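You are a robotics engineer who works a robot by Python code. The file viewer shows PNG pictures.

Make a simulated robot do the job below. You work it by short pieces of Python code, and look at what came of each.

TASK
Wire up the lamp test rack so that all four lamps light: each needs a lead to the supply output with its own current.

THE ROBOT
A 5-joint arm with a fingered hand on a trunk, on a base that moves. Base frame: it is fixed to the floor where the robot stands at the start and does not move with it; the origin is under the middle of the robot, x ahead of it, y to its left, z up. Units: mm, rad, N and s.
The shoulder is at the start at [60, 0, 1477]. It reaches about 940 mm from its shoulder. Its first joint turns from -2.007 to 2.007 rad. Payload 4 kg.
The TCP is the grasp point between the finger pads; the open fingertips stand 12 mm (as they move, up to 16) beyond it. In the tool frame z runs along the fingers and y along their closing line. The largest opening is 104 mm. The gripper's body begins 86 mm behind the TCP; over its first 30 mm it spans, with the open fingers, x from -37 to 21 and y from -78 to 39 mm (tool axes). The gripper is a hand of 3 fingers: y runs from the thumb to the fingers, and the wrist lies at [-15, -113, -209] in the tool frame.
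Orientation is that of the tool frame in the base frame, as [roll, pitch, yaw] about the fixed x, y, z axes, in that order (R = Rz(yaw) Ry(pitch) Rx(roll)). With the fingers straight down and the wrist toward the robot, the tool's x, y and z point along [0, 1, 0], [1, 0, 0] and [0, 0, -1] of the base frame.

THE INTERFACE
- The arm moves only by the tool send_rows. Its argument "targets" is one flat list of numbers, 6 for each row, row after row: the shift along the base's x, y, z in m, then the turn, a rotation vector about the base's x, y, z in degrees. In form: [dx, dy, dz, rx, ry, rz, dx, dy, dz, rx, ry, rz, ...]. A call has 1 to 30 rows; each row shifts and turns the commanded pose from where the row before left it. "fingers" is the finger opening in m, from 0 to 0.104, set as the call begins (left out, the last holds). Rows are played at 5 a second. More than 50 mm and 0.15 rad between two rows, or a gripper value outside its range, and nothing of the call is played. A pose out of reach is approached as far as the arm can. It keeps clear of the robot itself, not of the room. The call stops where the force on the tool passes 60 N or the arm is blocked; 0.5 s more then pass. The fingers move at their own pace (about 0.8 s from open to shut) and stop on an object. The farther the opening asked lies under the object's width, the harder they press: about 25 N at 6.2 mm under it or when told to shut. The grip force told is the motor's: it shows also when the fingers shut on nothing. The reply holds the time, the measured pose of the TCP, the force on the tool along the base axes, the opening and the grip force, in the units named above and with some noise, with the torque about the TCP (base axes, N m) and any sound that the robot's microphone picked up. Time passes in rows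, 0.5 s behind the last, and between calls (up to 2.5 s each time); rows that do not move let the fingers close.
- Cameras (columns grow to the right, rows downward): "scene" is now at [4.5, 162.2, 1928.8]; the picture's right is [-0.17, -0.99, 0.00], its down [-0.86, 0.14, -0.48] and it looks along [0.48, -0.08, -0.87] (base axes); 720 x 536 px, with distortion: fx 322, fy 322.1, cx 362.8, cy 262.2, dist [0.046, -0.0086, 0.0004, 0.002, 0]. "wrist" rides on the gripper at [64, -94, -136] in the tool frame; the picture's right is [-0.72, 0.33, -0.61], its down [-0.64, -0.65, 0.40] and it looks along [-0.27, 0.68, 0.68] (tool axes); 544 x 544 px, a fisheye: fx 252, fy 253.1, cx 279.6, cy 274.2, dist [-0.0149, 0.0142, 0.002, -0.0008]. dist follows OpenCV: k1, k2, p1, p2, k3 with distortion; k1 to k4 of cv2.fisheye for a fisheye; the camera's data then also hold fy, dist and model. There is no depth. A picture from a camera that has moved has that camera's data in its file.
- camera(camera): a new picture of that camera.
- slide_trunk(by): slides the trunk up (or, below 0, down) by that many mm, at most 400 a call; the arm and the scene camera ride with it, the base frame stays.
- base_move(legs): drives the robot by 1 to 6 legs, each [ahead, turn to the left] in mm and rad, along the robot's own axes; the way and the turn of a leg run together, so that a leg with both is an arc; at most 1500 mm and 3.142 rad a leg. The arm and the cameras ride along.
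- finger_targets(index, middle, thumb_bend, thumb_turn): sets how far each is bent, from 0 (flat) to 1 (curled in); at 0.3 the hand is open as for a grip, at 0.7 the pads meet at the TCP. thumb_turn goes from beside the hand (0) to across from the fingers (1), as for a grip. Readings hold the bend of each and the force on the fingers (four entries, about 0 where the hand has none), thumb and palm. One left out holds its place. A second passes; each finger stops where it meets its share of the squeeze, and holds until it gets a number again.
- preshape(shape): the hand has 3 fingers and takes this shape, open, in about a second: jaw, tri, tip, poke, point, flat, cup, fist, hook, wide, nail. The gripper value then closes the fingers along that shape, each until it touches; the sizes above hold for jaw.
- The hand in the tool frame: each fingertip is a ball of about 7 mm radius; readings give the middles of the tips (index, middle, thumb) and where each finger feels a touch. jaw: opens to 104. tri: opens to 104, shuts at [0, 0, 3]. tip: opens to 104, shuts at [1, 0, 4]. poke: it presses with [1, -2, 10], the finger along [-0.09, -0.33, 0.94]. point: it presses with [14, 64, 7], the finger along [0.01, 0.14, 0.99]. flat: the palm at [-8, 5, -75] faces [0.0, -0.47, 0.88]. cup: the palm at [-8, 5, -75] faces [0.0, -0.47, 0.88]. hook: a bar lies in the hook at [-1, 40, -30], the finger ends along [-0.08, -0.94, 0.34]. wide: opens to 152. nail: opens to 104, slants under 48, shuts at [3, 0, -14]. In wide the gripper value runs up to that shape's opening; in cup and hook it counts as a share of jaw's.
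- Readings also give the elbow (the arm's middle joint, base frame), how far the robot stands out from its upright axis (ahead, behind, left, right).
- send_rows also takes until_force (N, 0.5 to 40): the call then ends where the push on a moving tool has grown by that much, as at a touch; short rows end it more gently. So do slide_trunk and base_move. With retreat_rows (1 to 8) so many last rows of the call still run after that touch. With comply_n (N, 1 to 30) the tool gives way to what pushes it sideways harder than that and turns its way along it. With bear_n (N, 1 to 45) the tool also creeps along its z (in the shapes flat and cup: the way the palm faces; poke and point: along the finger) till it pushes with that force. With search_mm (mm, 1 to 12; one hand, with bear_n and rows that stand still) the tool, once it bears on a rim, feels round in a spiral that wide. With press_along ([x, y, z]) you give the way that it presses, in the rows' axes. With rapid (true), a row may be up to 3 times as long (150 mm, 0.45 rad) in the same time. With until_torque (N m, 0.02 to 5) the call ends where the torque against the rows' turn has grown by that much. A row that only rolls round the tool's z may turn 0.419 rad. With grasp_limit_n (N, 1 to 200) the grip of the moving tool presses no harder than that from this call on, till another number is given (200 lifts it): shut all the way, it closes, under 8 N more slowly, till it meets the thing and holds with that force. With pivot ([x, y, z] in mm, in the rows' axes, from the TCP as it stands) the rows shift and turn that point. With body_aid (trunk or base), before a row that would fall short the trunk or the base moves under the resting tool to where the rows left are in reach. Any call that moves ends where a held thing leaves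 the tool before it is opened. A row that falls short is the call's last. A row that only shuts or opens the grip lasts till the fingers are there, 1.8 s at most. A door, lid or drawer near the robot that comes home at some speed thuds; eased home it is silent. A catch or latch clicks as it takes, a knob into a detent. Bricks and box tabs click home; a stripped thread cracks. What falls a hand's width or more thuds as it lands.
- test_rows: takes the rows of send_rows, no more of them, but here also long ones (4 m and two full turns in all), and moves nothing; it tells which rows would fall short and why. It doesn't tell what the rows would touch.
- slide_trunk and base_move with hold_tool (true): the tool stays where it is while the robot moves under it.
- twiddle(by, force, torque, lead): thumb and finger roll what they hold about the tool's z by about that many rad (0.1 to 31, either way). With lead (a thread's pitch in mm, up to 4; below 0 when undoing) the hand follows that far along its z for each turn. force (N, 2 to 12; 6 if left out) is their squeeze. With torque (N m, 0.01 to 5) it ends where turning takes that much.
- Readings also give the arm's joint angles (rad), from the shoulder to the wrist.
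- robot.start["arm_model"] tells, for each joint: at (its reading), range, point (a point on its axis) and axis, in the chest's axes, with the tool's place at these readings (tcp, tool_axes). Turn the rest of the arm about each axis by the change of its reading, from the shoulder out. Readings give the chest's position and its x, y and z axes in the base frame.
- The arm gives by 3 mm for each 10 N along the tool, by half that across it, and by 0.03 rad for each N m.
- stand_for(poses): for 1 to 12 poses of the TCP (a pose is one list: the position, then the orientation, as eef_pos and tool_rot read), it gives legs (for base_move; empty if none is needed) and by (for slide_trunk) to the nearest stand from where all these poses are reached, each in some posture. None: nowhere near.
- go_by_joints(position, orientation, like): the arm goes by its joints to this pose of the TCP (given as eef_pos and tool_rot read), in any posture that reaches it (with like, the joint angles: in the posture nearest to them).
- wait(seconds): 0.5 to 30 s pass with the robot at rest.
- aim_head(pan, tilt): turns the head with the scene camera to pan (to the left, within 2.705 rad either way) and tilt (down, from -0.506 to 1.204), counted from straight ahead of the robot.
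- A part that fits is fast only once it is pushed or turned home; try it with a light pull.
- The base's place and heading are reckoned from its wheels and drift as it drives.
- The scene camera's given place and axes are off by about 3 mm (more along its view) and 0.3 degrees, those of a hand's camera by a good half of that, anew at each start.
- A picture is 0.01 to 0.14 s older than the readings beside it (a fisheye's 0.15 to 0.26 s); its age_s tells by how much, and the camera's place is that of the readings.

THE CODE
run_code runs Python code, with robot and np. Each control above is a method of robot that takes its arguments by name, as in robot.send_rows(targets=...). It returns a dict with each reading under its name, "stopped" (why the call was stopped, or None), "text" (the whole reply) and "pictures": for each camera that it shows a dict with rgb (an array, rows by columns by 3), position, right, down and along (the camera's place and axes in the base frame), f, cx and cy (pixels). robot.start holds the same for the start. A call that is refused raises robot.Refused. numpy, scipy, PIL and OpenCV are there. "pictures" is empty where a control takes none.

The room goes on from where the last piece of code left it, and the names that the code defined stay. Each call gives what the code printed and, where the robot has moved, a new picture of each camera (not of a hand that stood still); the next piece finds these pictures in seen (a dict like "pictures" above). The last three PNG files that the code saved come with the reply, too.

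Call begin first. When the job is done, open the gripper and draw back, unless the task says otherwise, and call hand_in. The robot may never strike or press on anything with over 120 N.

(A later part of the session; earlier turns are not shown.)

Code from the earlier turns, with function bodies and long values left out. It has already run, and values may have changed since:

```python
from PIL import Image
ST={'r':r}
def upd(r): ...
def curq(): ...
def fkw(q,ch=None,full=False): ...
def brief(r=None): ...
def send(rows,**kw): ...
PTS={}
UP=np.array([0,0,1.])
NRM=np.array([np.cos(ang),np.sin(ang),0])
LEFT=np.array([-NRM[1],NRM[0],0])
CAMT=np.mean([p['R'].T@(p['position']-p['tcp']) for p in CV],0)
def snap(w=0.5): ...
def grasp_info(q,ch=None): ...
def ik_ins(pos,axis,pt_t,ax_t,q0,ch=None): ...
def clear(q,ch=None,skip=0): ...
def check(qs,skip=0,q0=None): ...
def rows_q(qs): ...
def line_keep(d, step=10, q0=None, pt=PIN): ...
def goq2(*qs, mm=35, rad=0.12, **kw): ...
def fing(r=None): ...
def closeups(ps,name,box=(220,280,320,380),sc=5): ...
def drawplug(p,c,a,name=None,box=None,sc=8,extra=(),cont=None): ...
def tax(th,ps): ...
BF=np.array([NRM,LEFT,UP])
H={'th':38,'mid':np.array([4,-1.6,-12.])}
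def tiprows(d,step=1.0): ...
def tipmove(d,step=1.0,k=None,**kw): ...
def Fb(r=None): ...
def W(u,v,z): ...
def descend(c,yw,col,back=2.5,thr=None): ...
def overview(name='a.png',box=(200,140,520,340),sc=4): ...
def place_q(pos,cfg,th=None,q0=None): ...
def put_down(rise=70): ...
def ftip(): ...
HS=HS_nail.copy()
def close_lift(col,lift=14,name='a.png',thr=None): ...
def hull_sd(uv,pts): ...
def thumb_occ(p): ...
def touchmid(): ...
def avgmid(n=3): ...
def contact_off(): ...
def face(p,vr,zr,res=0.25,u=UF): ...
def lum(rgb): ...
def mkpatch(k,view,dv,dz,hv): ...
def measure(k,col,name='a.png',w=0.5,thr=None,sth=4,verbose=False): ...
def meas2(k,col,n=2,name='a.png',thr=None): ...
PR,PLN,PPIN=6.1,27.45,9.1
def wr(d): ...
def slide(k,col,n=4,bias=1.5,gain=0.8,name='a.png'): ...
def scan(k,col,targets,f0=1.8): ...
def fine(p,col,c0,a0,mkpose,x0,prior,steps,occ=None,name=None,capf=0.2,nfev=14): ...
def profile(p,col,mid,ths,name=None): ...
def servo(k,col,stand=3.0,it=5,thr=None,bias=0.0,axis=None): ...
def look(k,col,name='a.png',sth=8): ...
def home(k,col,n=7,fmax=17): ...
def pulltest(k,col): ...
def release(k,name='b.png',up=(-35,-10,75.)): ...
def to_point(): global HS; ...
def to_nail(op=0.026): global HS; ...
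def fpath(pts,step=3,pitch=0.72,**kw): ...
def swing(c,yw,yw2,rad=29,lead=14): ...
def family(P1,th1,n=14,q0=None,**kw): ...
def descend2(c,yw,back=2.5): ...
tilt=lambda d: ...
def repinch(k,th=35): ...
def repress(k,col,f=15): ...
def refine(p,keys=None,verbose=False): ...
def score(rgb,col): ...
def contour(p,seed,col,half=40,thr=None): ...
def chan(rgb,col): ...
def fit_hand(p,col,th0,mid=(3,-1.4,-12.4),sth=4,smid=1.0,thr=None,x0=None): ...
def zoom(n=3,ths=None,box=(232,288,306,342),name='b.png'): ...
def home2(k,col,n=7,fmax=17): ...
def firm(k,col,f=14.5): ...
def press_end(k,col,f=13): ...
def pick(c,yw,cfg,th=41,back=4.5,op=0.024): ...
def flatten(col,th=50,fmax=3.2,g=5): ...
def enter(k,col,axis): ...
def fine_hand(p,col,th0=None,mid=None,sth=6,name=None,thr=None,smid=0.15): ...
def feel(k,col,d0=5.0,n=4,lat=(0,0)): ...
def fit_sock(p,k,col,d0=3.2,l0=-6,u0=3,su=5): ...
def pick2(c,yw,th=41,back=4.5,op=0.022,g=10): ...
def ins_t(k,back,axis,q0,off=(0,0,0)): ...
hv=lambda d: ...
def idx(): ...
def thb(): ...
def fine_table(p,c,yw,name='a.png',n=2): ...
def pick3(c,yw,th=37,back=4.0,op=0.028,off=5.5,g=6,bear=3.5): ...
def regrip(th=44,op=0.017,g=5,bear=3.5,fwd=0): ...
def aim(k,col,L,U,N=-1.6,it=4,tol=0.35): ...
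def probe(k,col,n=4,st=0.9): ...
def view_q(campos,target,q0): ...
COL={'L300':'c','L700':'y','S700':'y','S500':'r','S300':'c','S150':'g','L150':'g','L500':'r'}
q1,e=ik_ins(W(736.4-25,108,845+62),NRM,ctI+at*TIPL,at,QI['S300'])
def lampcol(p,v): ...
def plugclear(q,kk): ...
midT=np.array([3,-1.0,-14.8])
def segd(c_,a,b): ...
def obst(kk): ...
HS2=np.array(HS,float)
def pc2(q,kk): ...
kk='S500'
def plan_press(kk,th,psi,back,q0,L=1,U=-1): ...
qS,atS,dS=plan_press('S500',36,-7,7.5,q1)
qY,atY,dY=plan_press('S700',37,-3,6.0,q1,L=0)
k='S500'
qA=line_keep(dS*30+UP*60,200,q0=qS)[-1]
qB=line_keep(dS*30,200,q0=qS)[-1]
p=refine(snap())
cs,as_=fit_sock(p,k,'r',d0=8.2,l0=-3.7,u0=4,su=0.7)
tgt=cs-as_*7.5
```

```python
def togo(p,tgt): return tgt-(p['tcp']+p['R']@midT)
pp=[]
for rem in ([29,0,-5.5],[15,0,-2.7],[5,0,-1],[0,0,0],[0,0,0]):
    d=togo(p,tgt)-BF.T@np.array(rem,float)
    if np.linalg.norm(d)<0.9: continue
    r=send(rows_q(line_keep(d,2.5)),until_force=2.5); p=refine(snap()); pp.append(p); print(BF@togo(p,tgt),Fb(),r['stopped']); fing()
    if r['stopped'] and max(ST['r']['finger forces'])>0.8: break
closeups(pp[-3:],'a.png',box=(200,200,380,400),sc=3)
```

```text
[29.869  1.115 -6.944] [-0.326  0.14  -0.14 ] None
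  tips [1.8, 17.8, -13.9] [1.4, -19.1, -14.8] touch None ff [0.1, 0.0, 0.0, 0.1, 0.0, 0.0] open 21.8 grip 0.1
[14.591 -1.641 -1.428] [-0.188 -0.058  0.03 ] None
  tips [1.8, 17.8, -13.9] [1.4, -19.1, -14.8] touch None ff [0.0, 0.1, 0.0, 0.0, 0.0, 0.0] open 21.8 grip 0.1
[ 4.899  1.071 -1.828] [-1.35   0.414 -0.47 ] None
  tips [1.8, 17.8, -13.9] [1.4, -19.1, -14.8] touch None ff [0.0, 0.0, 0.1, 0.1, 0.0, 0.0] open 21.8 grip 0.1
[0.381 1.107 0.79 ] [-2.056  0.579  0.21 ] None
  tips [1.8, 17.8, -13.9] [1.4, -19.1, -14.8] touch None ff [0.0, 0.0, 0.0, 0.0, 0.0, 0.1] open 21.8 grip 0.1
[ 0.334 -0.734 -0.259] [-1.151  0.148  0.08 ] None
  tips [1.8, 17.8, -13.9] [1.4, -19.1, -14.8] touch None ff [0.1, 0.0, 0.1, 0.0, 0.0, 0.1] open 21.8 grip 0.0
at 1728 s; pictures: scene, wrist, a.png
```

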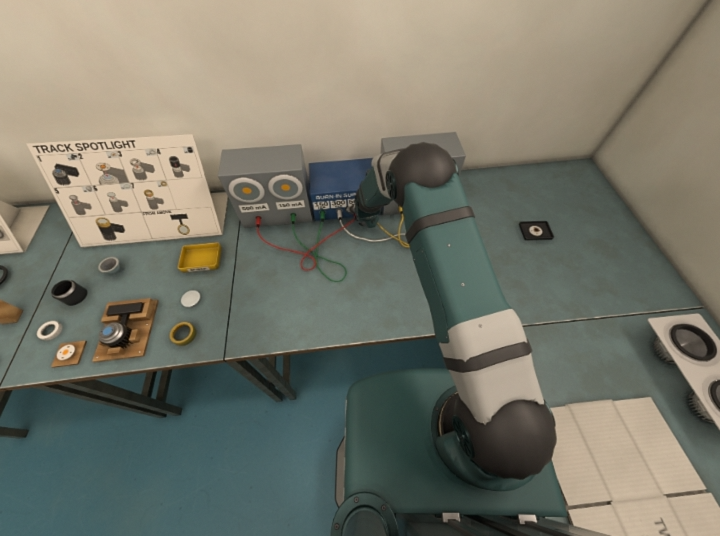

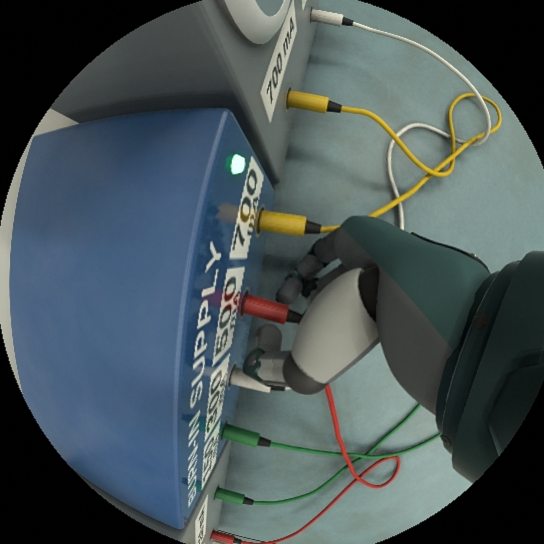

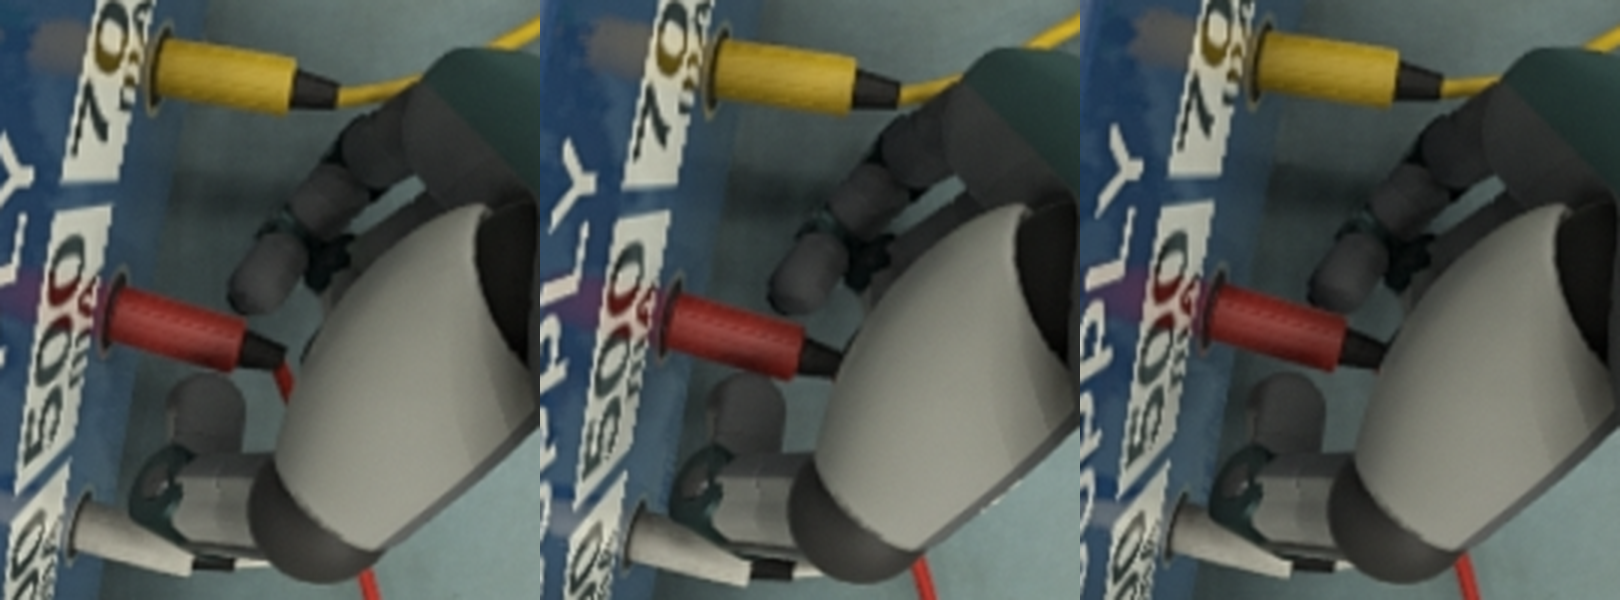

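```python
def seat(k,col,th,f=15,n=9):
    for g in (6,12): r=upd(robot.send_rows(targets=[0]*6*4,fingers=0,grasp_limit_n=g)); fing()
    print(avgmid(3)); H['th']=th; H['lock']=th; H['k']=k
    look(k,col)
    upd(robot.send_rows(targets=[0]*6*2,fingers=0,grasp_limit_n=20))
    for i in range(n):
        e=BF@(H['c']-PTS[k]); F=Fb()
        r=tipmove([1.4,np.clip(-0.5*e[1]+0.08*F[1],-0.6,0.6),np.clip(0.12*F[2]+(0.4 if i<3 else 0),-0.5,0.6)],0.7); look(k,col); fing()
        if Fb()[0]<-f: break
a_t=p['R'].T@NRM; thS=np.degrees(np.arctan2(a_t[2],a_t[0])); print(thS)
H['ct']=p['R'].T@(cs-p['tcp']); H['at']=p['R'].T@as_
seat('S500','r',float(thS-2),f=14.5)
```

```text
35.62438038118796
  tips [4.0, 10.2, -14.3] [2.7, -12.5, -16.4] touch [[2.7, 5.6, -14.4], None, [2.3, -6.7, -14.9]] ff [6.1, 0.0, 0.0, 0.0, 5.0, 0.0] open 7.9 grip 6.4
  tips [2.6, 9.2, -14.1] [2.7, -12.5, -16.4] touch [[1.7, 4.4, -13.9], None, [2.9, -7.2, -14.6]] ff [11.9, 0.1, 0.1, 0.0, 10.6, 0.0] open 6.9 grip 11.3
[  3.083  -1.217 -14.5  ]
  look: tip [ 7.763 -0.273 -1.139] ctr [-14.956   1.915  -1.282] axis [-5.5  0.4] hand [  9.7  -1.6 -10.5] [31.1 -3.4] F [-2.003 -1.25   0.39 ] cam 34.3
moved; F(N,L,U) [-3.293 -1.417 -0.8  ] tip [ 8.406 -0.083  0.908] open 6.5 grip 20.0  []
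  look: tip [ 7.838 -0.118 -1.796] ctr [-14.888   1.964  -1.398] axis [-5.2 -1. ] hand [  9.3  -1.6 -10.6] [32.2 -2.6] F [-2.67  -0.173 -0.11 ] cam 33.8
  tips [2.6, 9.2, -14.1] [1.5, -11.8, -15.9] touch [[3.1, 4.6, -14.5], None, [2.9, -7.6, -15.7]] ff [18.3, 0.1, 0.1, 0.0, 17.8, 0.1] open 6.5 grip 20.4
moved; F(N,L,U) [-6.513  0.279  0.4  ] tip [ 9.405 -1.017  1.173] open 6.5 grip 19.8  []
  look: tip [ 8.085 -0.732  0.813] ctr [-14.597   1.087  -0.975] axis [-4.6  4.5] hand [  9.1  -2.1 -11.1] [29.2 -7.2] F [-7.781  0.371 -0.26 ] cam 33.2
  tips [2.6, 9.2, -14.1] [1.5, -11.8, -15.9] touch [[3.1, 4.8, -13.8], None, [2.3, -5.6, -14.5]] ff [18.8, 0.0, 0.0, 0.1, 18.9, 0.1] open 6.5 grip 19.6
moved; F(N,L,U) [-10.076   0.808  -0.2  ] tip [10.628 -1.389  0.915] open 6.6 grip 19.9  []
  look: tip [ 8.305 -1.057  3.238] ctr [-14.158   0.384  -0.549] axis [-3.6  9.6] hand [  9.   -2.5 -11.6] [ 26.5 -11.7] F [-10.818   1.169   0.02 ] cam 32.3
  tips [2.6, 9.2, -14.1] [1.4, -11.8, -16.2] touch [[4.0, 5.2, -13.1], None, [1.9, -7.3, -15.5]] ff [18.9, 0.0, 0.0, 0.0, 19.3, 0.0] open 6.6 grip 20.2
moved; F(N,L,U) [-13.042   1.265  -0.8  ] tip [11.161 -2.01   0.587] open 6.6 grip 20.0  []
  look: tip [ 8.468 -0.356  0.192] ctr [-14.311   0.157  -1.151] axis [-1.3  3.4] hand [  8.1  -2.2 -11.3] [32.5 -8.7] F [-12.383   1.136   0.09 ] cam 31.8
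  tips [2.6, 9.2, -14.1] [1.4, -11.8, -16.2] touch [[2.8, 5.6, -14.3], None, [1.7, -7.1, -13.0]] ff [18.9, 0.0, 0.0, 0.1, 19.8, 0.0] open 6.6 grip 20.2
moved; F(N,L,U) [-12.645   1.217   1.6  ] tip [10.981 -2.422  0.678] open 6.6 grip 19.6  []
  look: tip [ 8.605 -0.316  0.353] ctr [-14.16   -0.142  -1.284] axis [-0.4  4.1] hand [  7.9  -2.4 -11.3] [32.7 -9.8] F [-14.169   1.944   0.98 ] cam 31.7
  tips [2.6, 9.2, -14.1] [0.2, -11.5, -15.9] touch [[3.3, 4.9, -14.6], None, [2.3, -6.4, -14.4]] ff [18.4, 0.1, 0.1, 0.0, 21.0, 0.0] open 6.6 grip 20.2
moved; F(N,L,U) [-17.748   2.334   0.9  ] tip [11.314 -2.972  1.438] open 6.6 grip 19.7  []
  look: tip [ 8.669 -0.347  0.677] ctr [-14.094  -0.389  -1.005] axis [0.1 4.2] hand [  7.4  -2.5 -11.5] [ 33.  -10.4] F [-17.945   2.962   0.14 ] cam 31.0
  tips [2.6, 9.2, -14.1] [0.2, -11.5, -15.9] touch [[3.0, 4.3, -14.8], None, [2.3, -7.4, -14.4]] ff [18.1, 0.0, 0.0, 0.1, 21.4, 0.0] open 6.6 grip 19.9
at 1741 s; pictures: scene, wrist, a.png
```

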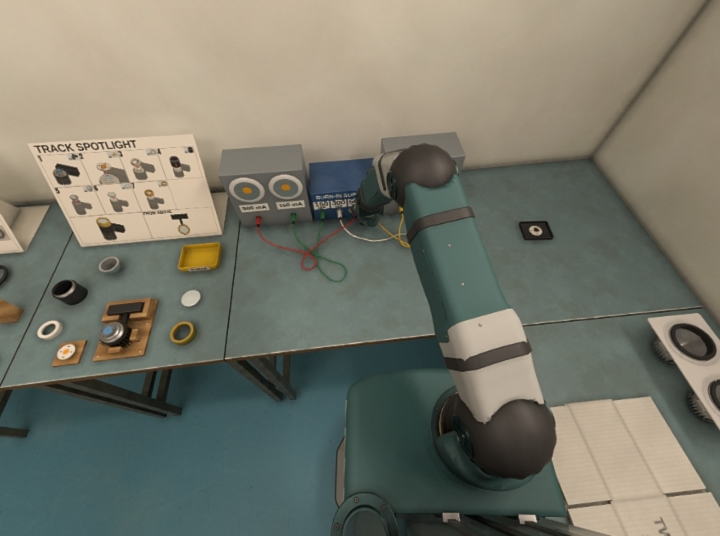

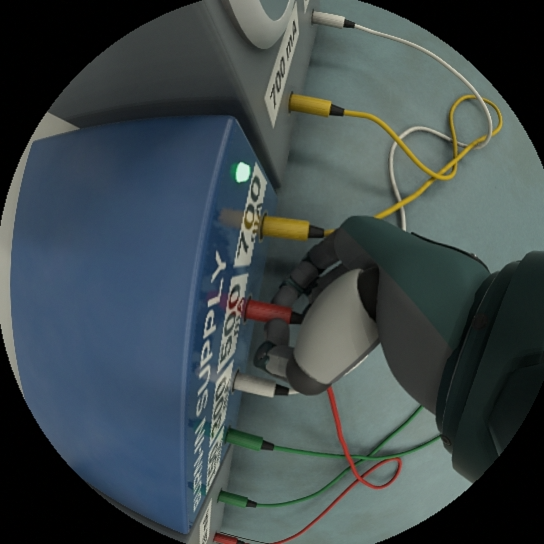

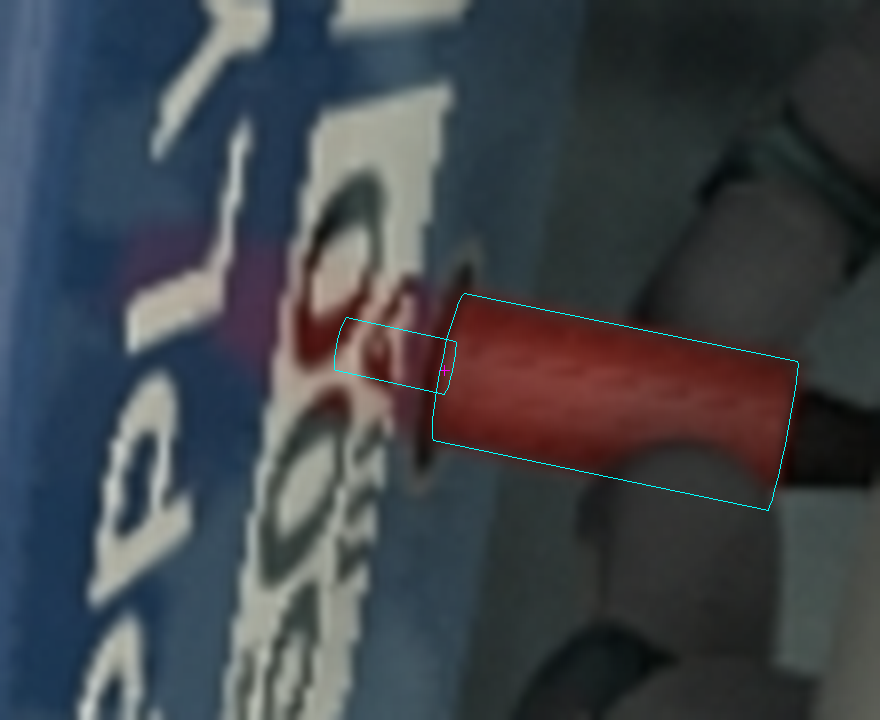

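```python
def unload(k,col,f=5.0):
    for i in range(9):
        F=Fb()
        if F[0]>-f: break
        r=send(tiprows([-1.4 if F[0]<-8 else -0.8,np.clip(0.1*F[1],-0.3,0.3),np.clip(0.1*F[2],-0.3,0.3)],0.7)); upd(robot.wait(seconds=0.5))
    look(k,col,name=None)
    r=upd(robot.send_rows(targets=[0]*6*2,fingers=0,grasp_limit_n=6))
    r=upd(robot.send_rows(targets=[0]*6*3,fingers=0.021)); upd(robot.finger_targets(middle=1.0)); fing()
    p=refine(snap()); cs,as_=fit_sock(p,k,col,d0=8.6,l0=-1,u0=3,su=0.7); print('pinch->plug',BF@togo(p,cs-as_*7.5),Fb()); return p,cs,as_
p,cs,as_=unload('S500','r')
d=togo(p,cs-as_*7.5); d-=NRM*(d@NRM)
r=send(rows_q(line_keep(d*0.6-NRM*3,1.5)),until_force=3); r=send(rows_q(line_keep(dS*28,3.5)),until_force=3); brief(); fing()
r=send(rows_q(line_keep(UP*20,5)),until_force=3); brief()
p=refine(snap()); 
for kk in ('S500','S700','S300'): fit_sock(p,kk,COL[kk],d0=8.6,l0=-1,u0=4,su=0.7)
Image.fromarray(p['rgb']).crop((160,180,420,440)).resize((1040,1040),Image.BICUBIC).save('a.png')
```

```text
look: tip [ 8.832 -0.435  0.128] ctr [-13.956   0.492  -0.792] axis [-2.3  2.3] hand [  9.   -2.  -10.8] [32.2 -7. ] F [-3.738 -1.938  0.26 ] cam 32.4
  tips [2.4, 18.2, -13.1] [1.9, -17.4, -14.9] touch [None, [-10.0, 1.4, -24.2], None] ff [0.1, 0.8, 0.1, 0.0, 0.1, 0.0] open 21.2 grip 0.3
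depth 8.50 tiltL -4.9 tiltU 9.3 off 0.04 cost 202 in tool [ 8.076 -1.651 -8.169]
pinch->plug [ 0.635  2.275 -3.016] [-1.384  0.046  0.   ]
t 1755.7 pos [673.7, 207.1, 837.4] q [-0.298  1.019  1.587  0.127  2.267] F [0.3, 0.3, -0.1] open 21.2 grip 0.1  
  tips [2.4, 18.2, -13.1] [1.9, -17.4, -14.9] touch None ff [0.0, 0.0, 0.1, 0.0, 0.0, 0.0] open 21.2 grip 0.1
t 1756.9 pos [672.0, 205.9, 857.3] q [-0.3    0.97   1.613  0.15   2.267] F [-0.6, 0.7, 0.6] open 21.2 grip 0.0  
depth 8.51 tiltL -4.5 tiltU 4.1 off 0.11 cost 66 in tool [26.244 13.479 18.898]
depth 8.51 tiltL 4.8 tiltU 3.9 off -0.63 cost 80 in tool [ 54.874  50.183 -13.682]
depth 9.37 tiltL -3.4 tiltU 10.0 off -0.17 cost 339 in tool [ -0.015 -19.954  51.158]
at 1757 s; pictures: scene, wrist, a.png
```

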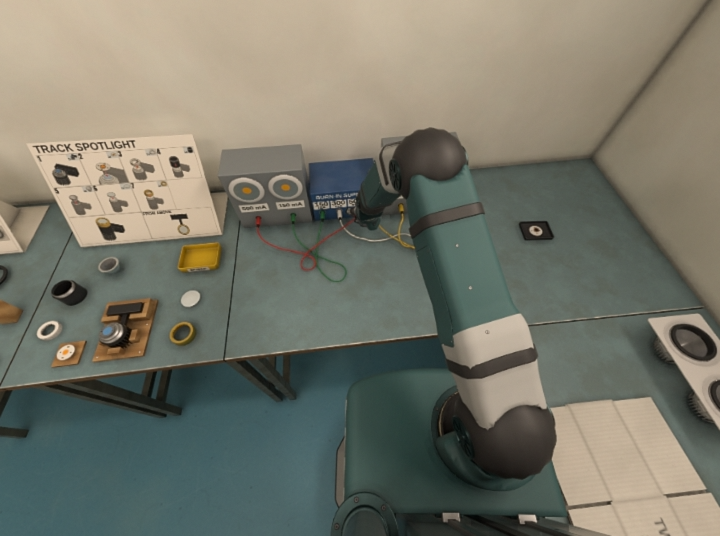

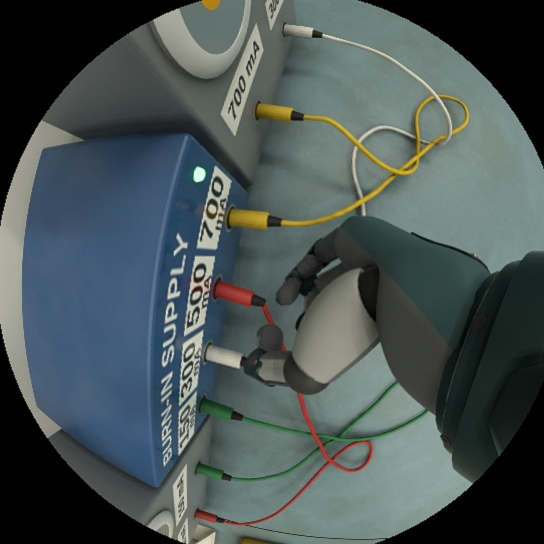

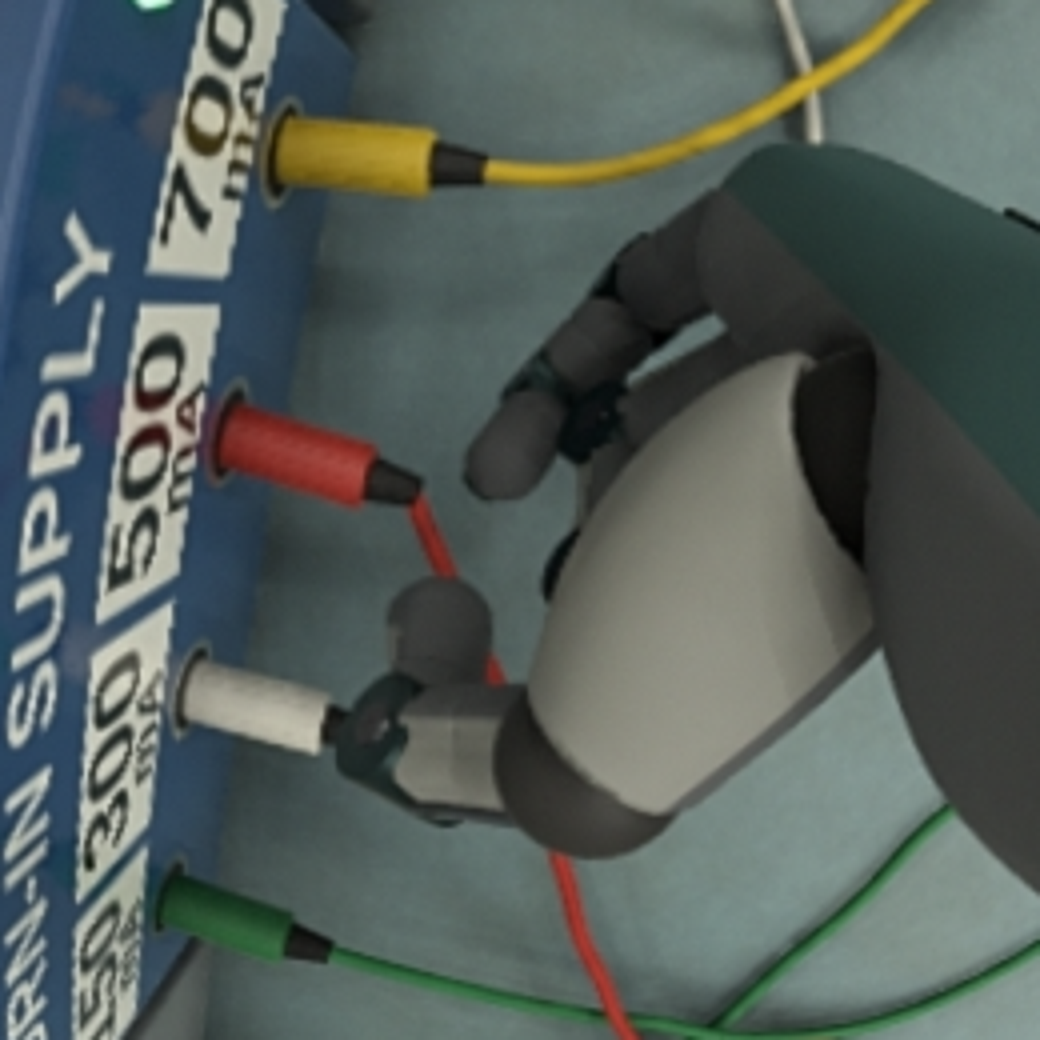

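```python
k='S700'; H['k']=k
qY,atY,dY=plan_press('S700',38,-1,6.0,q1,L=-1.2); print(BF@dY)
qU=line_keep(UP*30,100)[-1]; qA=line_keep(dY*55-NRM*5,200,q0=qY)[-1]
print(check([qU,qA]),[pc2(line_keep(dY*s,200,q0=qY)[-1],k)[0] for s in (5,10,20,30)], clear(qY,skip=2))
r=goq2(qU,qA,mm=12,rad=0.06); brief()
p=refine(snap()); cs,as_=fit_sock(p,k,'y',d0=8.4,l0=4,u0=4,su=0.7); tgt=cs-as_*6.0; pp=[]
for s in (24,10,0,0):
    d=togo(p,tgt)+dY*s
    if np.linalg.norm(d)<0.9: continue
    r=send(rows_q(line_keep(d,4 if s>20 else 2.5)),until_force=2.5); p=refine(snap()); pp.append(p); print(BF@togo(p,tgt),Fb(),r['stopped'],'cam',(BF@p['position']).round()); fing()
    if r['stopped']: break
closeups(pp[-3:],'a.png',box=(200,200,380,400),sc=3)
```

```text
S700 [(2.0, 'S700', 1), (6.0, 'S700t', 1), (6.4, 'S700', 0)] [(13, '2'), (8, '5')] [(3.5, -20, 80), (3.5, -20, 90), (3.3, -20, 70), (3.2, -20, 60), (3.0, -30, 80), (3.0, -30, 90)]
[-0.163 -0.342  0.925]
clear bench 36 (2) rack 19 (0)
19.22549858005041 [(4.5, 'S700', 0), (3.8, 'S700', 0), (6.4, 'S700', 0), (12.8, 'S700', 0)] ((np.float64(13.16888740510467), '2'), (np.float64(7.7883765070967), '5'))
t 1759.9 pos [698.6, 134.1, 887.7] q [-0.173  0.909  1.665  0.066  2.093] F [0.1, -0.7, 0.1] open 21.2 grip 0.1  
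depth 8.58 tiltL 4.5 tiltU 4.2 off -0.46 cost 28 in tool [-12.395  25.216  36.625]
[  3.971   9.705 -20.507] [0.038 0.066 0.01 ] None cam [ 687.   18. 1022.]
  tips [2.4, 18.2, -13.1] [1.9, -17.4, -14.9] touch None ff [0.0, 0.1, 0.1, 0.1, 0.0, 0.0] open 21.2 grip 0.1
[ 1.953  3.174 -8.665] [-0.106 -0.128 -0.39 ] None cam [ 689.   24. 1010.]
  tips [2.4, 18.2, -13.1] [1.9, -17.4, -14.9] touch None ff [0.0, 0.0, 0.1, 0.0, 0.0, 0.0] open 21.2 grip 0.1
[-0.096 -0.098  0.521] [-0.799 -1.284  0.4  ] None cam [ 691.   27. 1001.]
  tips [2.4, 18.2, -13.1] [1.9, -17.4, -14.9] touch [None, [-10.3, 0.3, -25.5], None] ff [0.1, 1.0, 0.1, 0.1, 0.0, 0.1] open 21.2 grip 0.4
at 1767 s; pictures: scene, wrist, a.png
```

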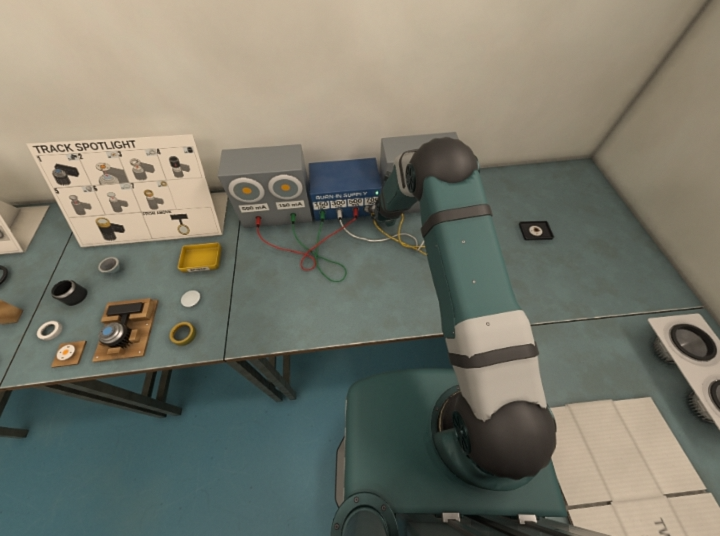

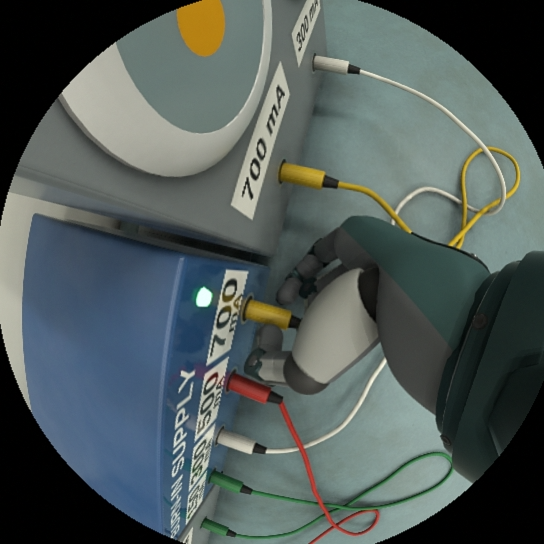

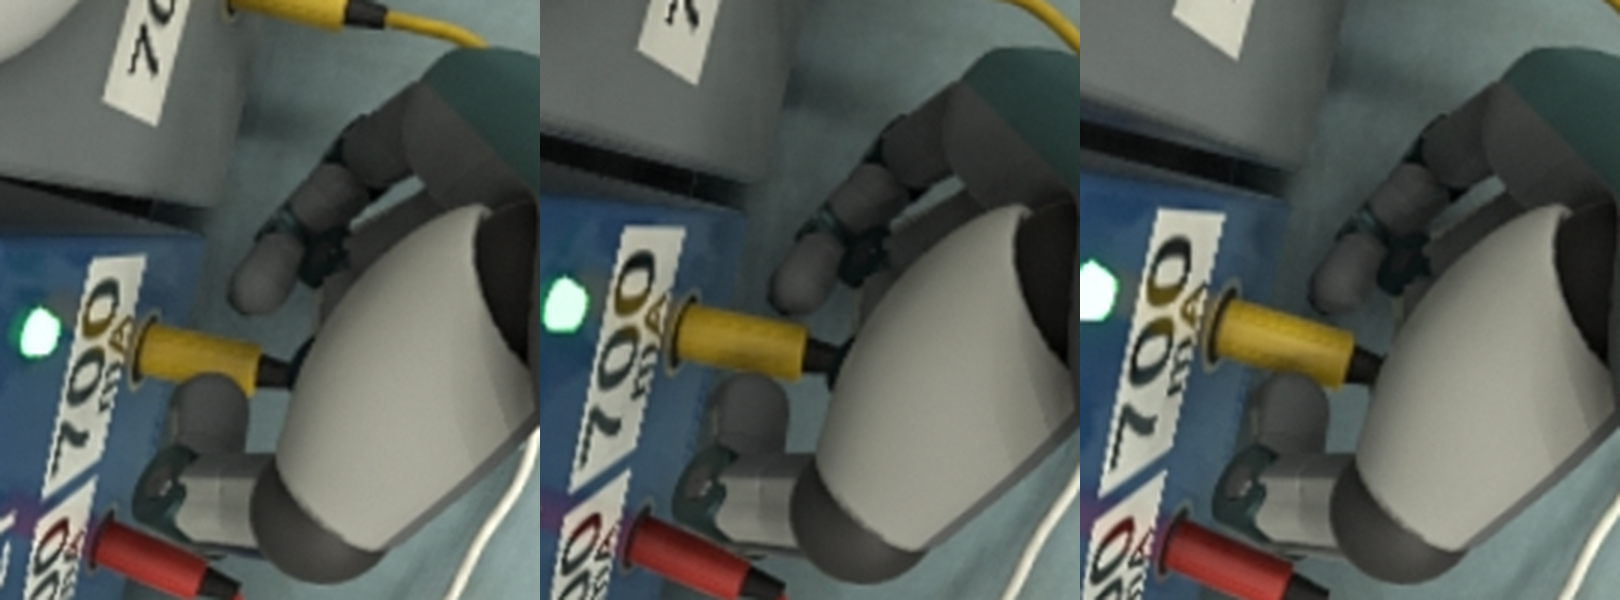

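```python
H['ct']=p['R'].T@(cs-p['tcp']); H['at']=p['R'].T@NRM
a_t=p['R'].T@NRM; thS=np.degrees(np.arctan2(a_t[2],a_t[0])); print(thS)
seat('S700','y',float(thS-3),f=14)
```

```text
37.722007412265675
  tips [4.3, 7.9, -13.3] [2.6, -12.7, -14.5] touch [[2.5, 4.8, -12.9], None, [3.0, -7.8, -12.5]] ff [5.7, 0.1, 0.1, 0.1, 8.1, 0.0] open 7.6 grip 6.3
  tips [3.0, 9.1, -14.5] [1.3, -13.2, -15.1] touch [[2.6, 5.0, -13.2], None, [3.8, -7.8, -12.3]] ff [9.1, 0.1, 0.1, 0.1, 11.2, 0.0] open 6.6 grip 12.4
[  3.183  -1.75  -13.067]
  look: tip [ 7.843 -0.436  0.338] ctr [-14.928   0.165  -1.114] axis [-1.5  3.6] hand [  6.1  -2.9 -10.3] [34.2 -2.7] F [-0.672 -0.816  2.59 ] cam 45.9
moved; F(N,L,U) [-6.541  0.887  0.5  ] tip [ 9.186 -0.451  0.062] open 5.9 grip 20.4  []
  look: tip [ 7.839 -0.408  0.53 ] ctr [-14.934   0.365  -0.805] axis [-1.9  3.4] hand [  5.8  -2.7 -10.7] [33.9 -2.3] F [-5.756  0.46  -0.26 ] cam 45.0
  tips [3.0, 9.1, -14.5] [2.2, -13.8, -15.6] touch [[3.0, 4.8, -11.8], None, [4.8, -7.8, -12.1]] ff [19.6, 0.0, 0.1, 0.1, 20.0, 0.0] open 5.9 grip 19.9
moved; F(N,L,U) [-8.312  2.913  2.8  ] tip [ 9.912 -1.306  0.905] open 5.8 grip 19.9  []
  look: tip [ 7.841 -0.381  0.769] ctr [-14.935   0.005  -0.679] axis [-1.   3.6] hand [  5.5  -2.8 -10.7] [34.5 -3.1] F [-8.495  2.814  2.79 ] cam 44.9
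  tips [3.0, 9.1, -14.5] [2.2, -13.8, -15.6] touch [[3.3, 5.2, -11.7], None, [3.9, -8.1, -10.7]] ff [19.1, 0.1, 0.0, 0.1, 23.1, 0.0] open 5.8 grip 20.4
moved; F(N,L,U) [-11.985   3.354   3.5  ] tip [10.232 -3.077  0.685] open 5.8 grip 20.2  []
  look: tip [ 7.947 -0.542  1.665] ctr [-14.796  -0.624  -0.258] axis [0.2 4.8] hand [  5.2  -3.  -10.9] [34.5 -4.8] F [-11.407   3.889   3.28 ] cam 44.5
  tips [3.1, 9.1, -13.0] [0.5, -13.0, -15.4] touch [[2.6, 5.3, -12.4], None, [3.9, -7.7, -10.5]] ff [19.0, 0.1, 0.1, 0.0, 24.8, 0.0] open 5.8 grip 19.9
moved; F(N,L,U) [-13.439   1.313   2.8  ] tip [10.645 -3.032  0.954] open 5.8 grip 20.3  []
  look: tip [ 8.043 -0.502  1.638] ctr [-14.705  -0.55   -0.243] axis [0.1 4.7] hand [  5.1  -2.8 -11.1] [34.5 -4.8] F [-13.326   1.168   2.94 ] cam 44.0
  tips [3.1, 9.1, -13.0] [0.7, -12.8, -16.0] touch [[3.1, 5.6, -12.7], None, [3.3, -7.5, -11.1]] ff [20.0, 0.0, 0.0, 0.0, 24.2, 0.0] open 5.8 grip 20.2
moved; F(N,L,U) [-14.953   1.293   2.4  ] tip [11.286 -2.548  1.221] open 5.9 grip 20.1  []
  look: tip [ 8.062 -0.471  1.645] ctr [-14.691  -0.448  -0.167] axis [-0.1  4.6] hand [  4.9  -2.7 -11.2] [34.5 -4.6] F [-15.581   2.013   3.64 ] cam 43.6
  tips [3.1, 9.1, -13.0] [0.7, -12.8, -16.0] touch [[3.5, 5.2, -12.1], None, [4.2, -8.5, -10.2]] ff [18.6, 0.0, 0.0, 0.0, 23.5, 0.0] open 5.8 grip 20.0
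at 1779 s; pictures: scene, wrist, a.png
```

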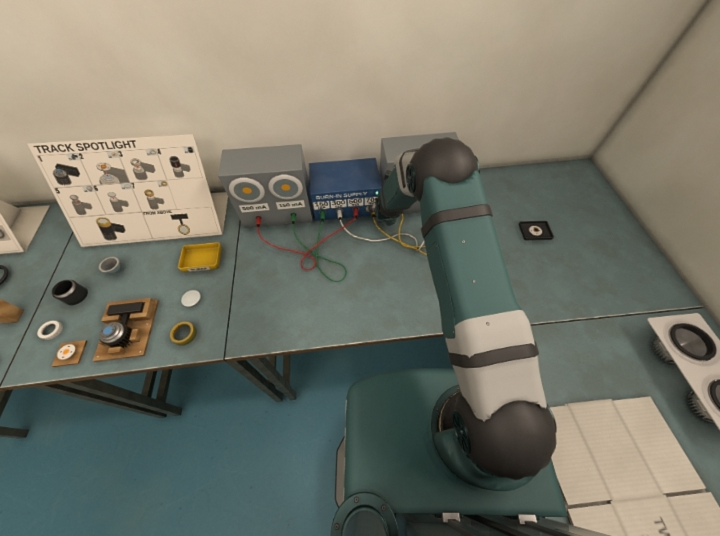

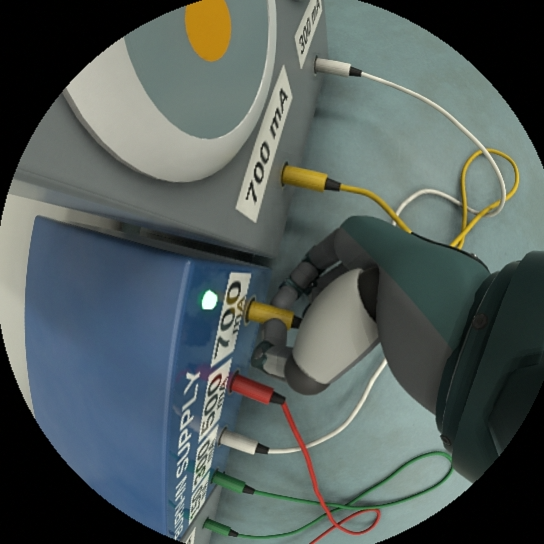

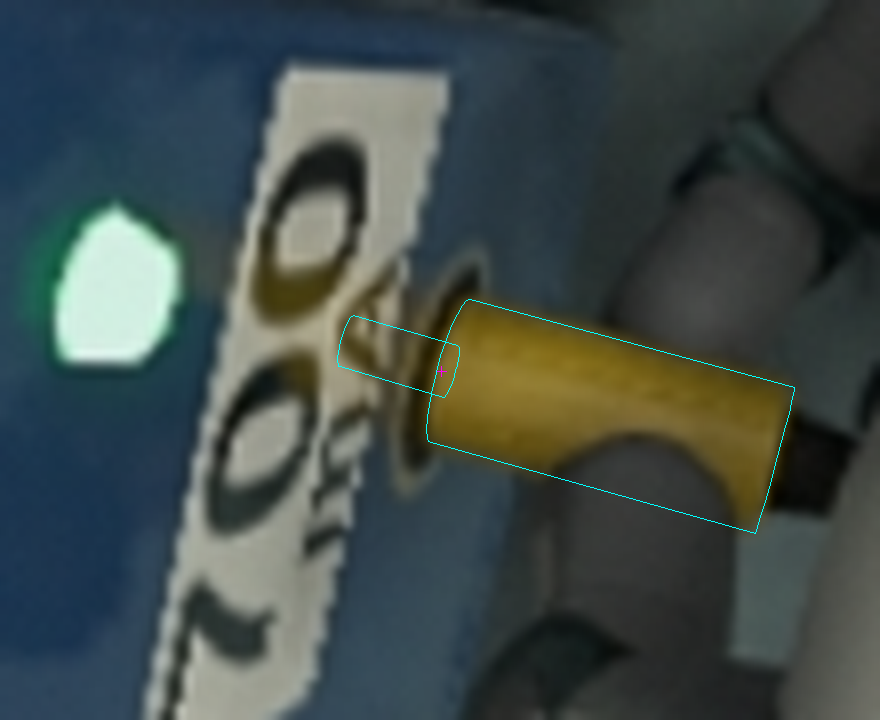

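```python
p,cs,as_=unload('S700','y',f=6.5); drawplug(p,cs,as_,'a.png'); print(BF@as_)
```

```text
look: tip [ 8.451 -0.538  1.203] ctr [-14.339   0.293   0.256] axis [-2.1  2.4] hand [  6.2  -2.4 -10.5] [34.5 -1.6] F [-4.49  -0.991 -0.63 ] cam 44.7
  tips [2.1, 17.6, -13.0] [2.4, -18.5, -15.3] touch None ff [0.0, 0.0, 0.0, 0.1, 0.1, 0.0] open 21.6 grip 0.1
depth 8.43 tiltL -2.4 tiltU 3.4 off -0.07 cost 160 in tool [ 5.743 -1.913 -9.062]
pinch->plug [-1.784  2.93  -1.844] [-0.416 -0.111  0.38 ]
[ 0.997 -0.041  0.059]
at 1790 s; pictures: scene, wrist, a.png
```

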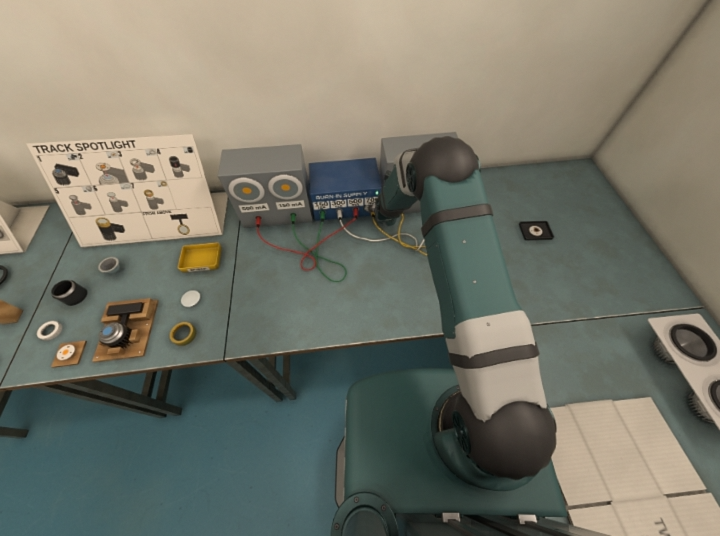

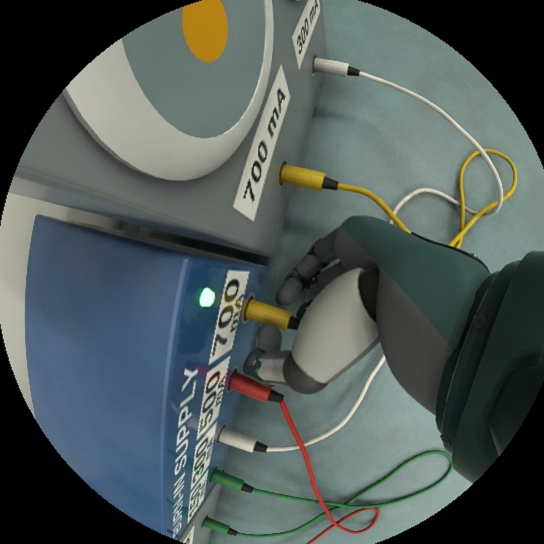

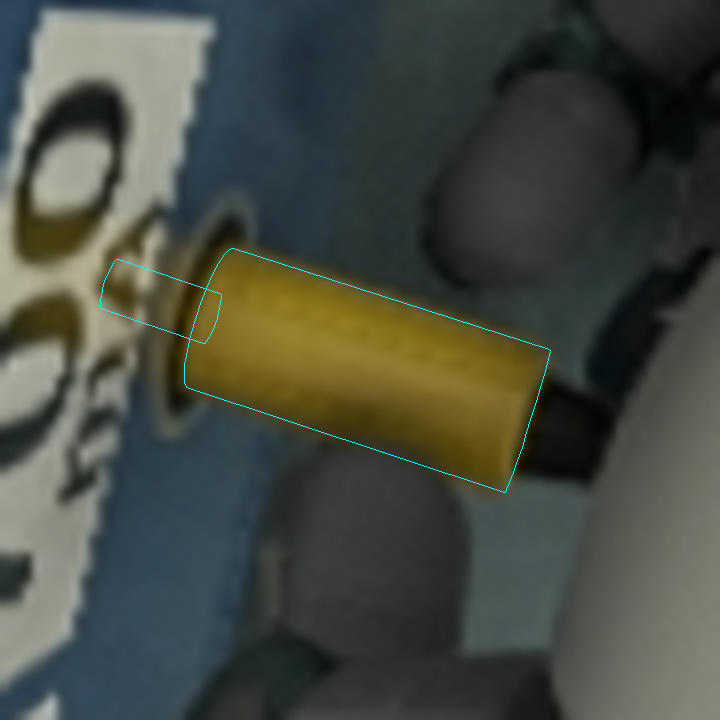

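```python
at=tax(np.radians(34),np.radians(-2.5)); tgt=cs-as_*6.5-UP*0.4
P_,R_=fkw(curq()); off=(P_+R_@midT)-(p['tcp']+p['R']@midT)
q,e=ik_ins(tgt+off,NRM,midT,at,curq()); print(q-curq(),clear(q,skip=2),pc2(q,k))
r=goq2(q,mm=2,rad=0.015,until_force=3); brief(); fing()
for i in range(3):
    p=refine(snap()); d=togo(p,tgt); print('err',BF@d,'cam',(PTS[k]-p['position'])@NRM)
    if np.linalg.norm(d)<0.9: break
    r=send(rows_q(line_keep(d*0.8,1)),until_force=3)
a_t=p['R'].T@NRM; thS=np.degrees(np.arctan2(a_t[2],a_t[0])); print(thS)
for g in (6,12): r=upd(robot.send_rows(targets=[0]*6*4,fingers=0,grasp_limit_n=g)); fing()
print(avgmid(3)); H['th']=H['lock']=float(thS-2); look(k,'y')
```

```text
[-0.003  0.007 -0.046  0.103 -0.034] ((np.float64(14.974327135276667), '2'), (np.float64(5.251586462670453), '16')) [(3.4, 'S700', 1), (5.3, 'S700', 0), (7.0, 'yc', 9)]
t 1792.0 pos [710.2, 157.0, 833.3] q [-0.202  1.068  1.497  0.134  2.082] F [-0.3, -0.7, -0.2] open 21.6 grip 0.4 STOP: stopped in row 5: the force on the tool changed by as much as was asked; the commanded pose now lies on the row's line, as far along as the tool got
  tips [2.1, 17.6, -13.0] [2.4, -18.5, -15.3] touch [None, [-12.4, 1.4, -26.3], None] ff [0.0, 1.2, 0.0, 0.0, 0.0, 0.1] open 21.6 grip 0.4
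err [-2.017 -1.615 -1.015] cam 34.350248388941516
err [-1.038 -0.253  0.662] cam 35.372891772312556
err [-0.589 -0.399 -0.087] cam 35.81509321273935
34.12612710358239
  tips [3.2, 10.3, -13.7] [2.0, -13.4, -14.7] touch [[2.8, 4.6, -14.5], None, [3.2, -6.3, -15.1]] ff [3.6, 0.1, 0.0, 0.0, 3.3, 0.0] open 8.0 grip 2.4
  tips [4.2, 9.8, -13.7] [2.6, -13.4, -14.5] touch [[4.4, 5.1, -14.2], None, [3.1, -7.5, -14.4]] ff [4.6, 0.1, 0.1, 0.0, 4.0, 0.1] open 8.8 grip 5.6
[  3.667  -1.083 -14.333]
  look: tip [ 7.845 -0.773  2.124] ctr [-14.764   1.028  -0.433] axis [-4.5  6.4] hand [  8.3  -1.8 -11.7] [26.4 -3.6] F [-0.642 -0.9    0.45 ] cam 36.4
at 1800 s; pictures: scene, wrist, a.png
```

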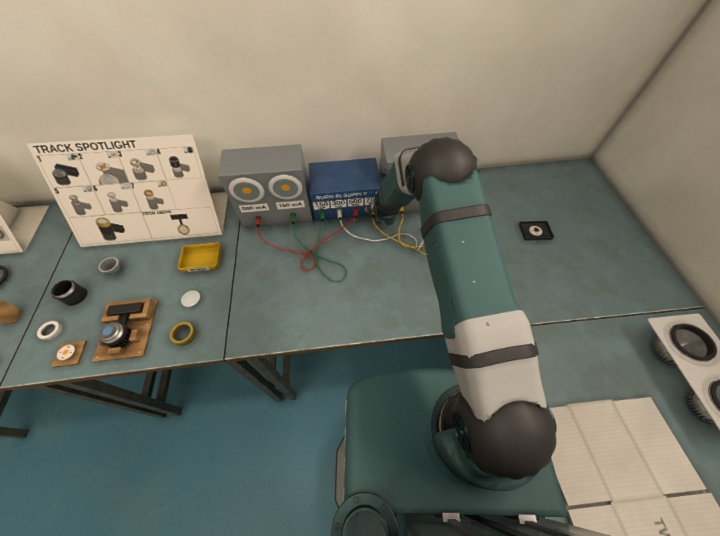

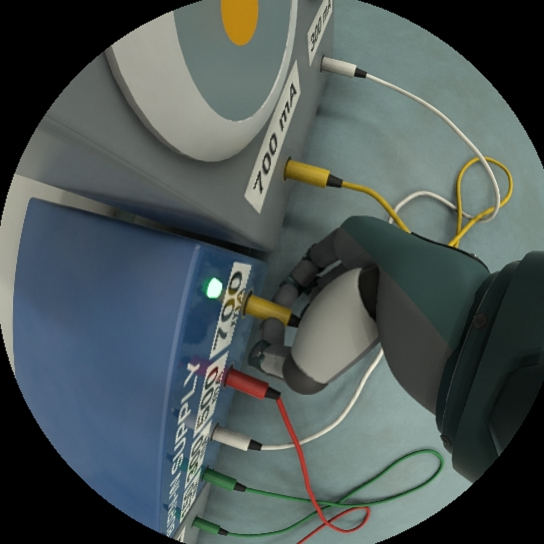

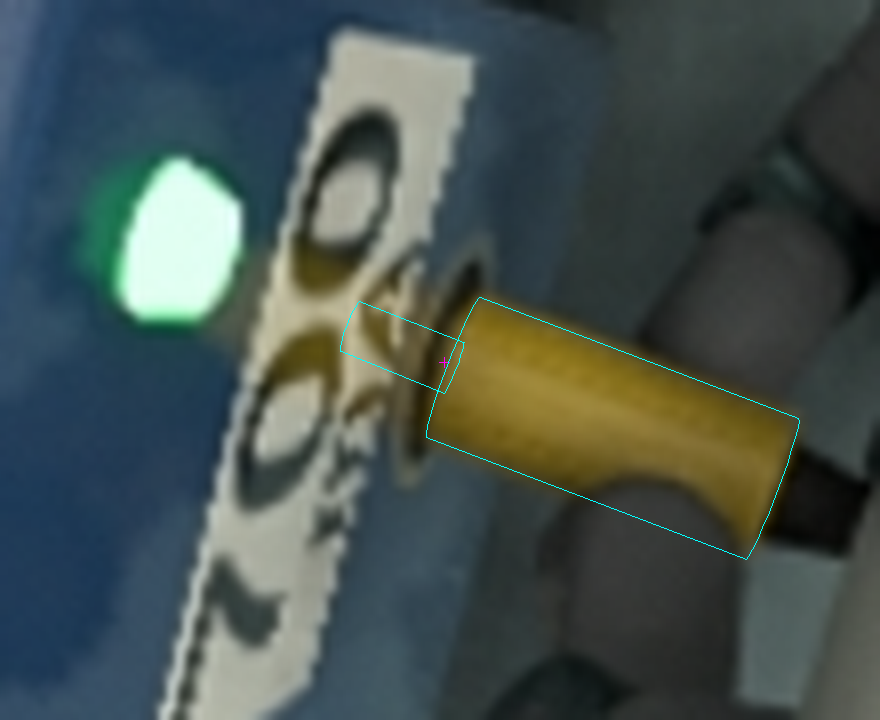

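```python
upd(robot.send_rows(targets=[0]*6*2,fingers=0,grasp_limit_n=20))
for i in range(8):
    e=BF@(H['c']-PTS[k]); F=Fb()
    r=tipmove([1.4,np.clip(-0.45*e[1]+0.08*F[1],-0.6,0.6),np.clip(0.12*F[2]+(0.5 if i<2 else 0),-0.5,0.6)],0.7); look(k,'y')
    if Fb()[0]<-14.5: break
fing(); pl=H['p']; fit_sock(pl,k,'y',d0=8.6,l0=0,u0=0,su=0.5)
p,cs,as_=unload('S700','y',f=6); drawplug(p,cs,as_,'b.png')
```

```text
moved; F(N,L,U) [-2.109  0.052 -0.4  ] tip [ 8.345  1.52  -0.856] open 7.1 grip 12.7  []
  look: tip [ 7.95  -0.338  0.431] ctr [-14.852   0.12   -0.487] axis [-1.1  2.3] hand [  7.6  -1.9 -11.4] [31.7 -3.1] F [-2.85   0.252 -0.33 ] cam 36.2
moved; F(N,L,U) [-5.008 -0.607 -0.2  ] tip [ 8.837  0.242 -1.142] open 6.7 grip 20.0  []
  look: tip [ 8.079 -0.408  0.948] ctr [-14.726   0.038   0.084] axis [-1.1  2.2] hand [  7.2  -1.7 -11.8] [31.8 -3.1] F [-4.854 -0.494 -1.94 ] cam 35.3
moved; F(N,L,U) [-7.077  1.455 -1.   ] tip [ 9.599 -0.123 -0.305] open 6.7 grip 19.8  []
  look: tip [ 8.247 -0.429  1.251] ctr [-14.55   -0.278   0.144] axis [-0.4  2.8] hand [  7.   -1.8 -11.9] [31.9 -4.1] F [-6.62   0.393 -0.14 ] cam 34.8
moved; F(N,L,U) [-9.071  0.788  0.   ] tip [10.236  0.017 -0.413] open 7.0 grip 20.2  []
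  look: tip [ 8.529 -0.31   1.054] ctr [-14.263  -0.282  -0.173] axis [-0.1  3.1] hand [  6.7  -1.7 -12.2] [31.9 -4.6] F [-9.53   0.904 -0.28 ] cam 34.1
moved; F(N,L,U) [-12.145   0.352   0.9  ] tip [10.459  0.618 -0.782] open 6.6 grip 19.7  []
  look: tip [ 8.62  -0.354  1.142] ctr [-14.165  -0.416  -0.203] axis [0.2 3.4] hand [  6.4  -1.7 -12.4] [31.9 -4.9] F [-12.606   1.958   1.08 ] cam 33.8
moved; F(N,L,U) [-15.374   1.142   0.9  ] tip [11.113  0.681 -0.751] open 6.7 grip 19.7  []
  look: tip [ 8.645 -0.342  0.96 ] ctr [-14.144  -0.352  -0.327] axis [0.  3.2] hand [  6.2  -1.7 -12.5] [31.9 -4.8] F [-15.85    1.119   0.95 ] cam 33.4
  tips [3.7, 9.0, -14.2] [2.2, -11.8, -15.9] touch [[3.3, 5.3, -14.0], None, [3.2, -7.1, -14.1]] ff [19.2, 0.0, 0.0, 0.0, 21.4, 0.1] open 6.7 grip 20.1
depth 8.45 tiltL 0.5 tiltU 0.1 off -0.25 cost 91 in tool [  6.107  -1.841 -12.827]
  look: tip [ 8.725 -0.344  0.808] ctr [-14.079  -0.005  -0.108] axis [-0.9  2.3] hand [  7.8  -1.7 -11.5] [31.9 -3.3] F [-3.995  1.205  0.35 ] cam 35.4
  tips [3.0, 18.3, -14.3] [1.9, -19.4, -15.1] touch [None, [-12.2, -0.3, -23.0], None] ff [0.0, 2.6, 0.0, 0.0, 0.0, 0.1] open 21.2 grip 1.4
depth 8.29 tiltL -6.8 tiltU 10.2 off 0.19 cost 214 in tool [ 5.271 -1.088 -9.12 ]
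pinch->plug [-2.268  3.236 -3.82 ] [-1.068 -2.349  0.89 ]
at 1819 s; pictures: scene, wrist, a.png, b.png
```

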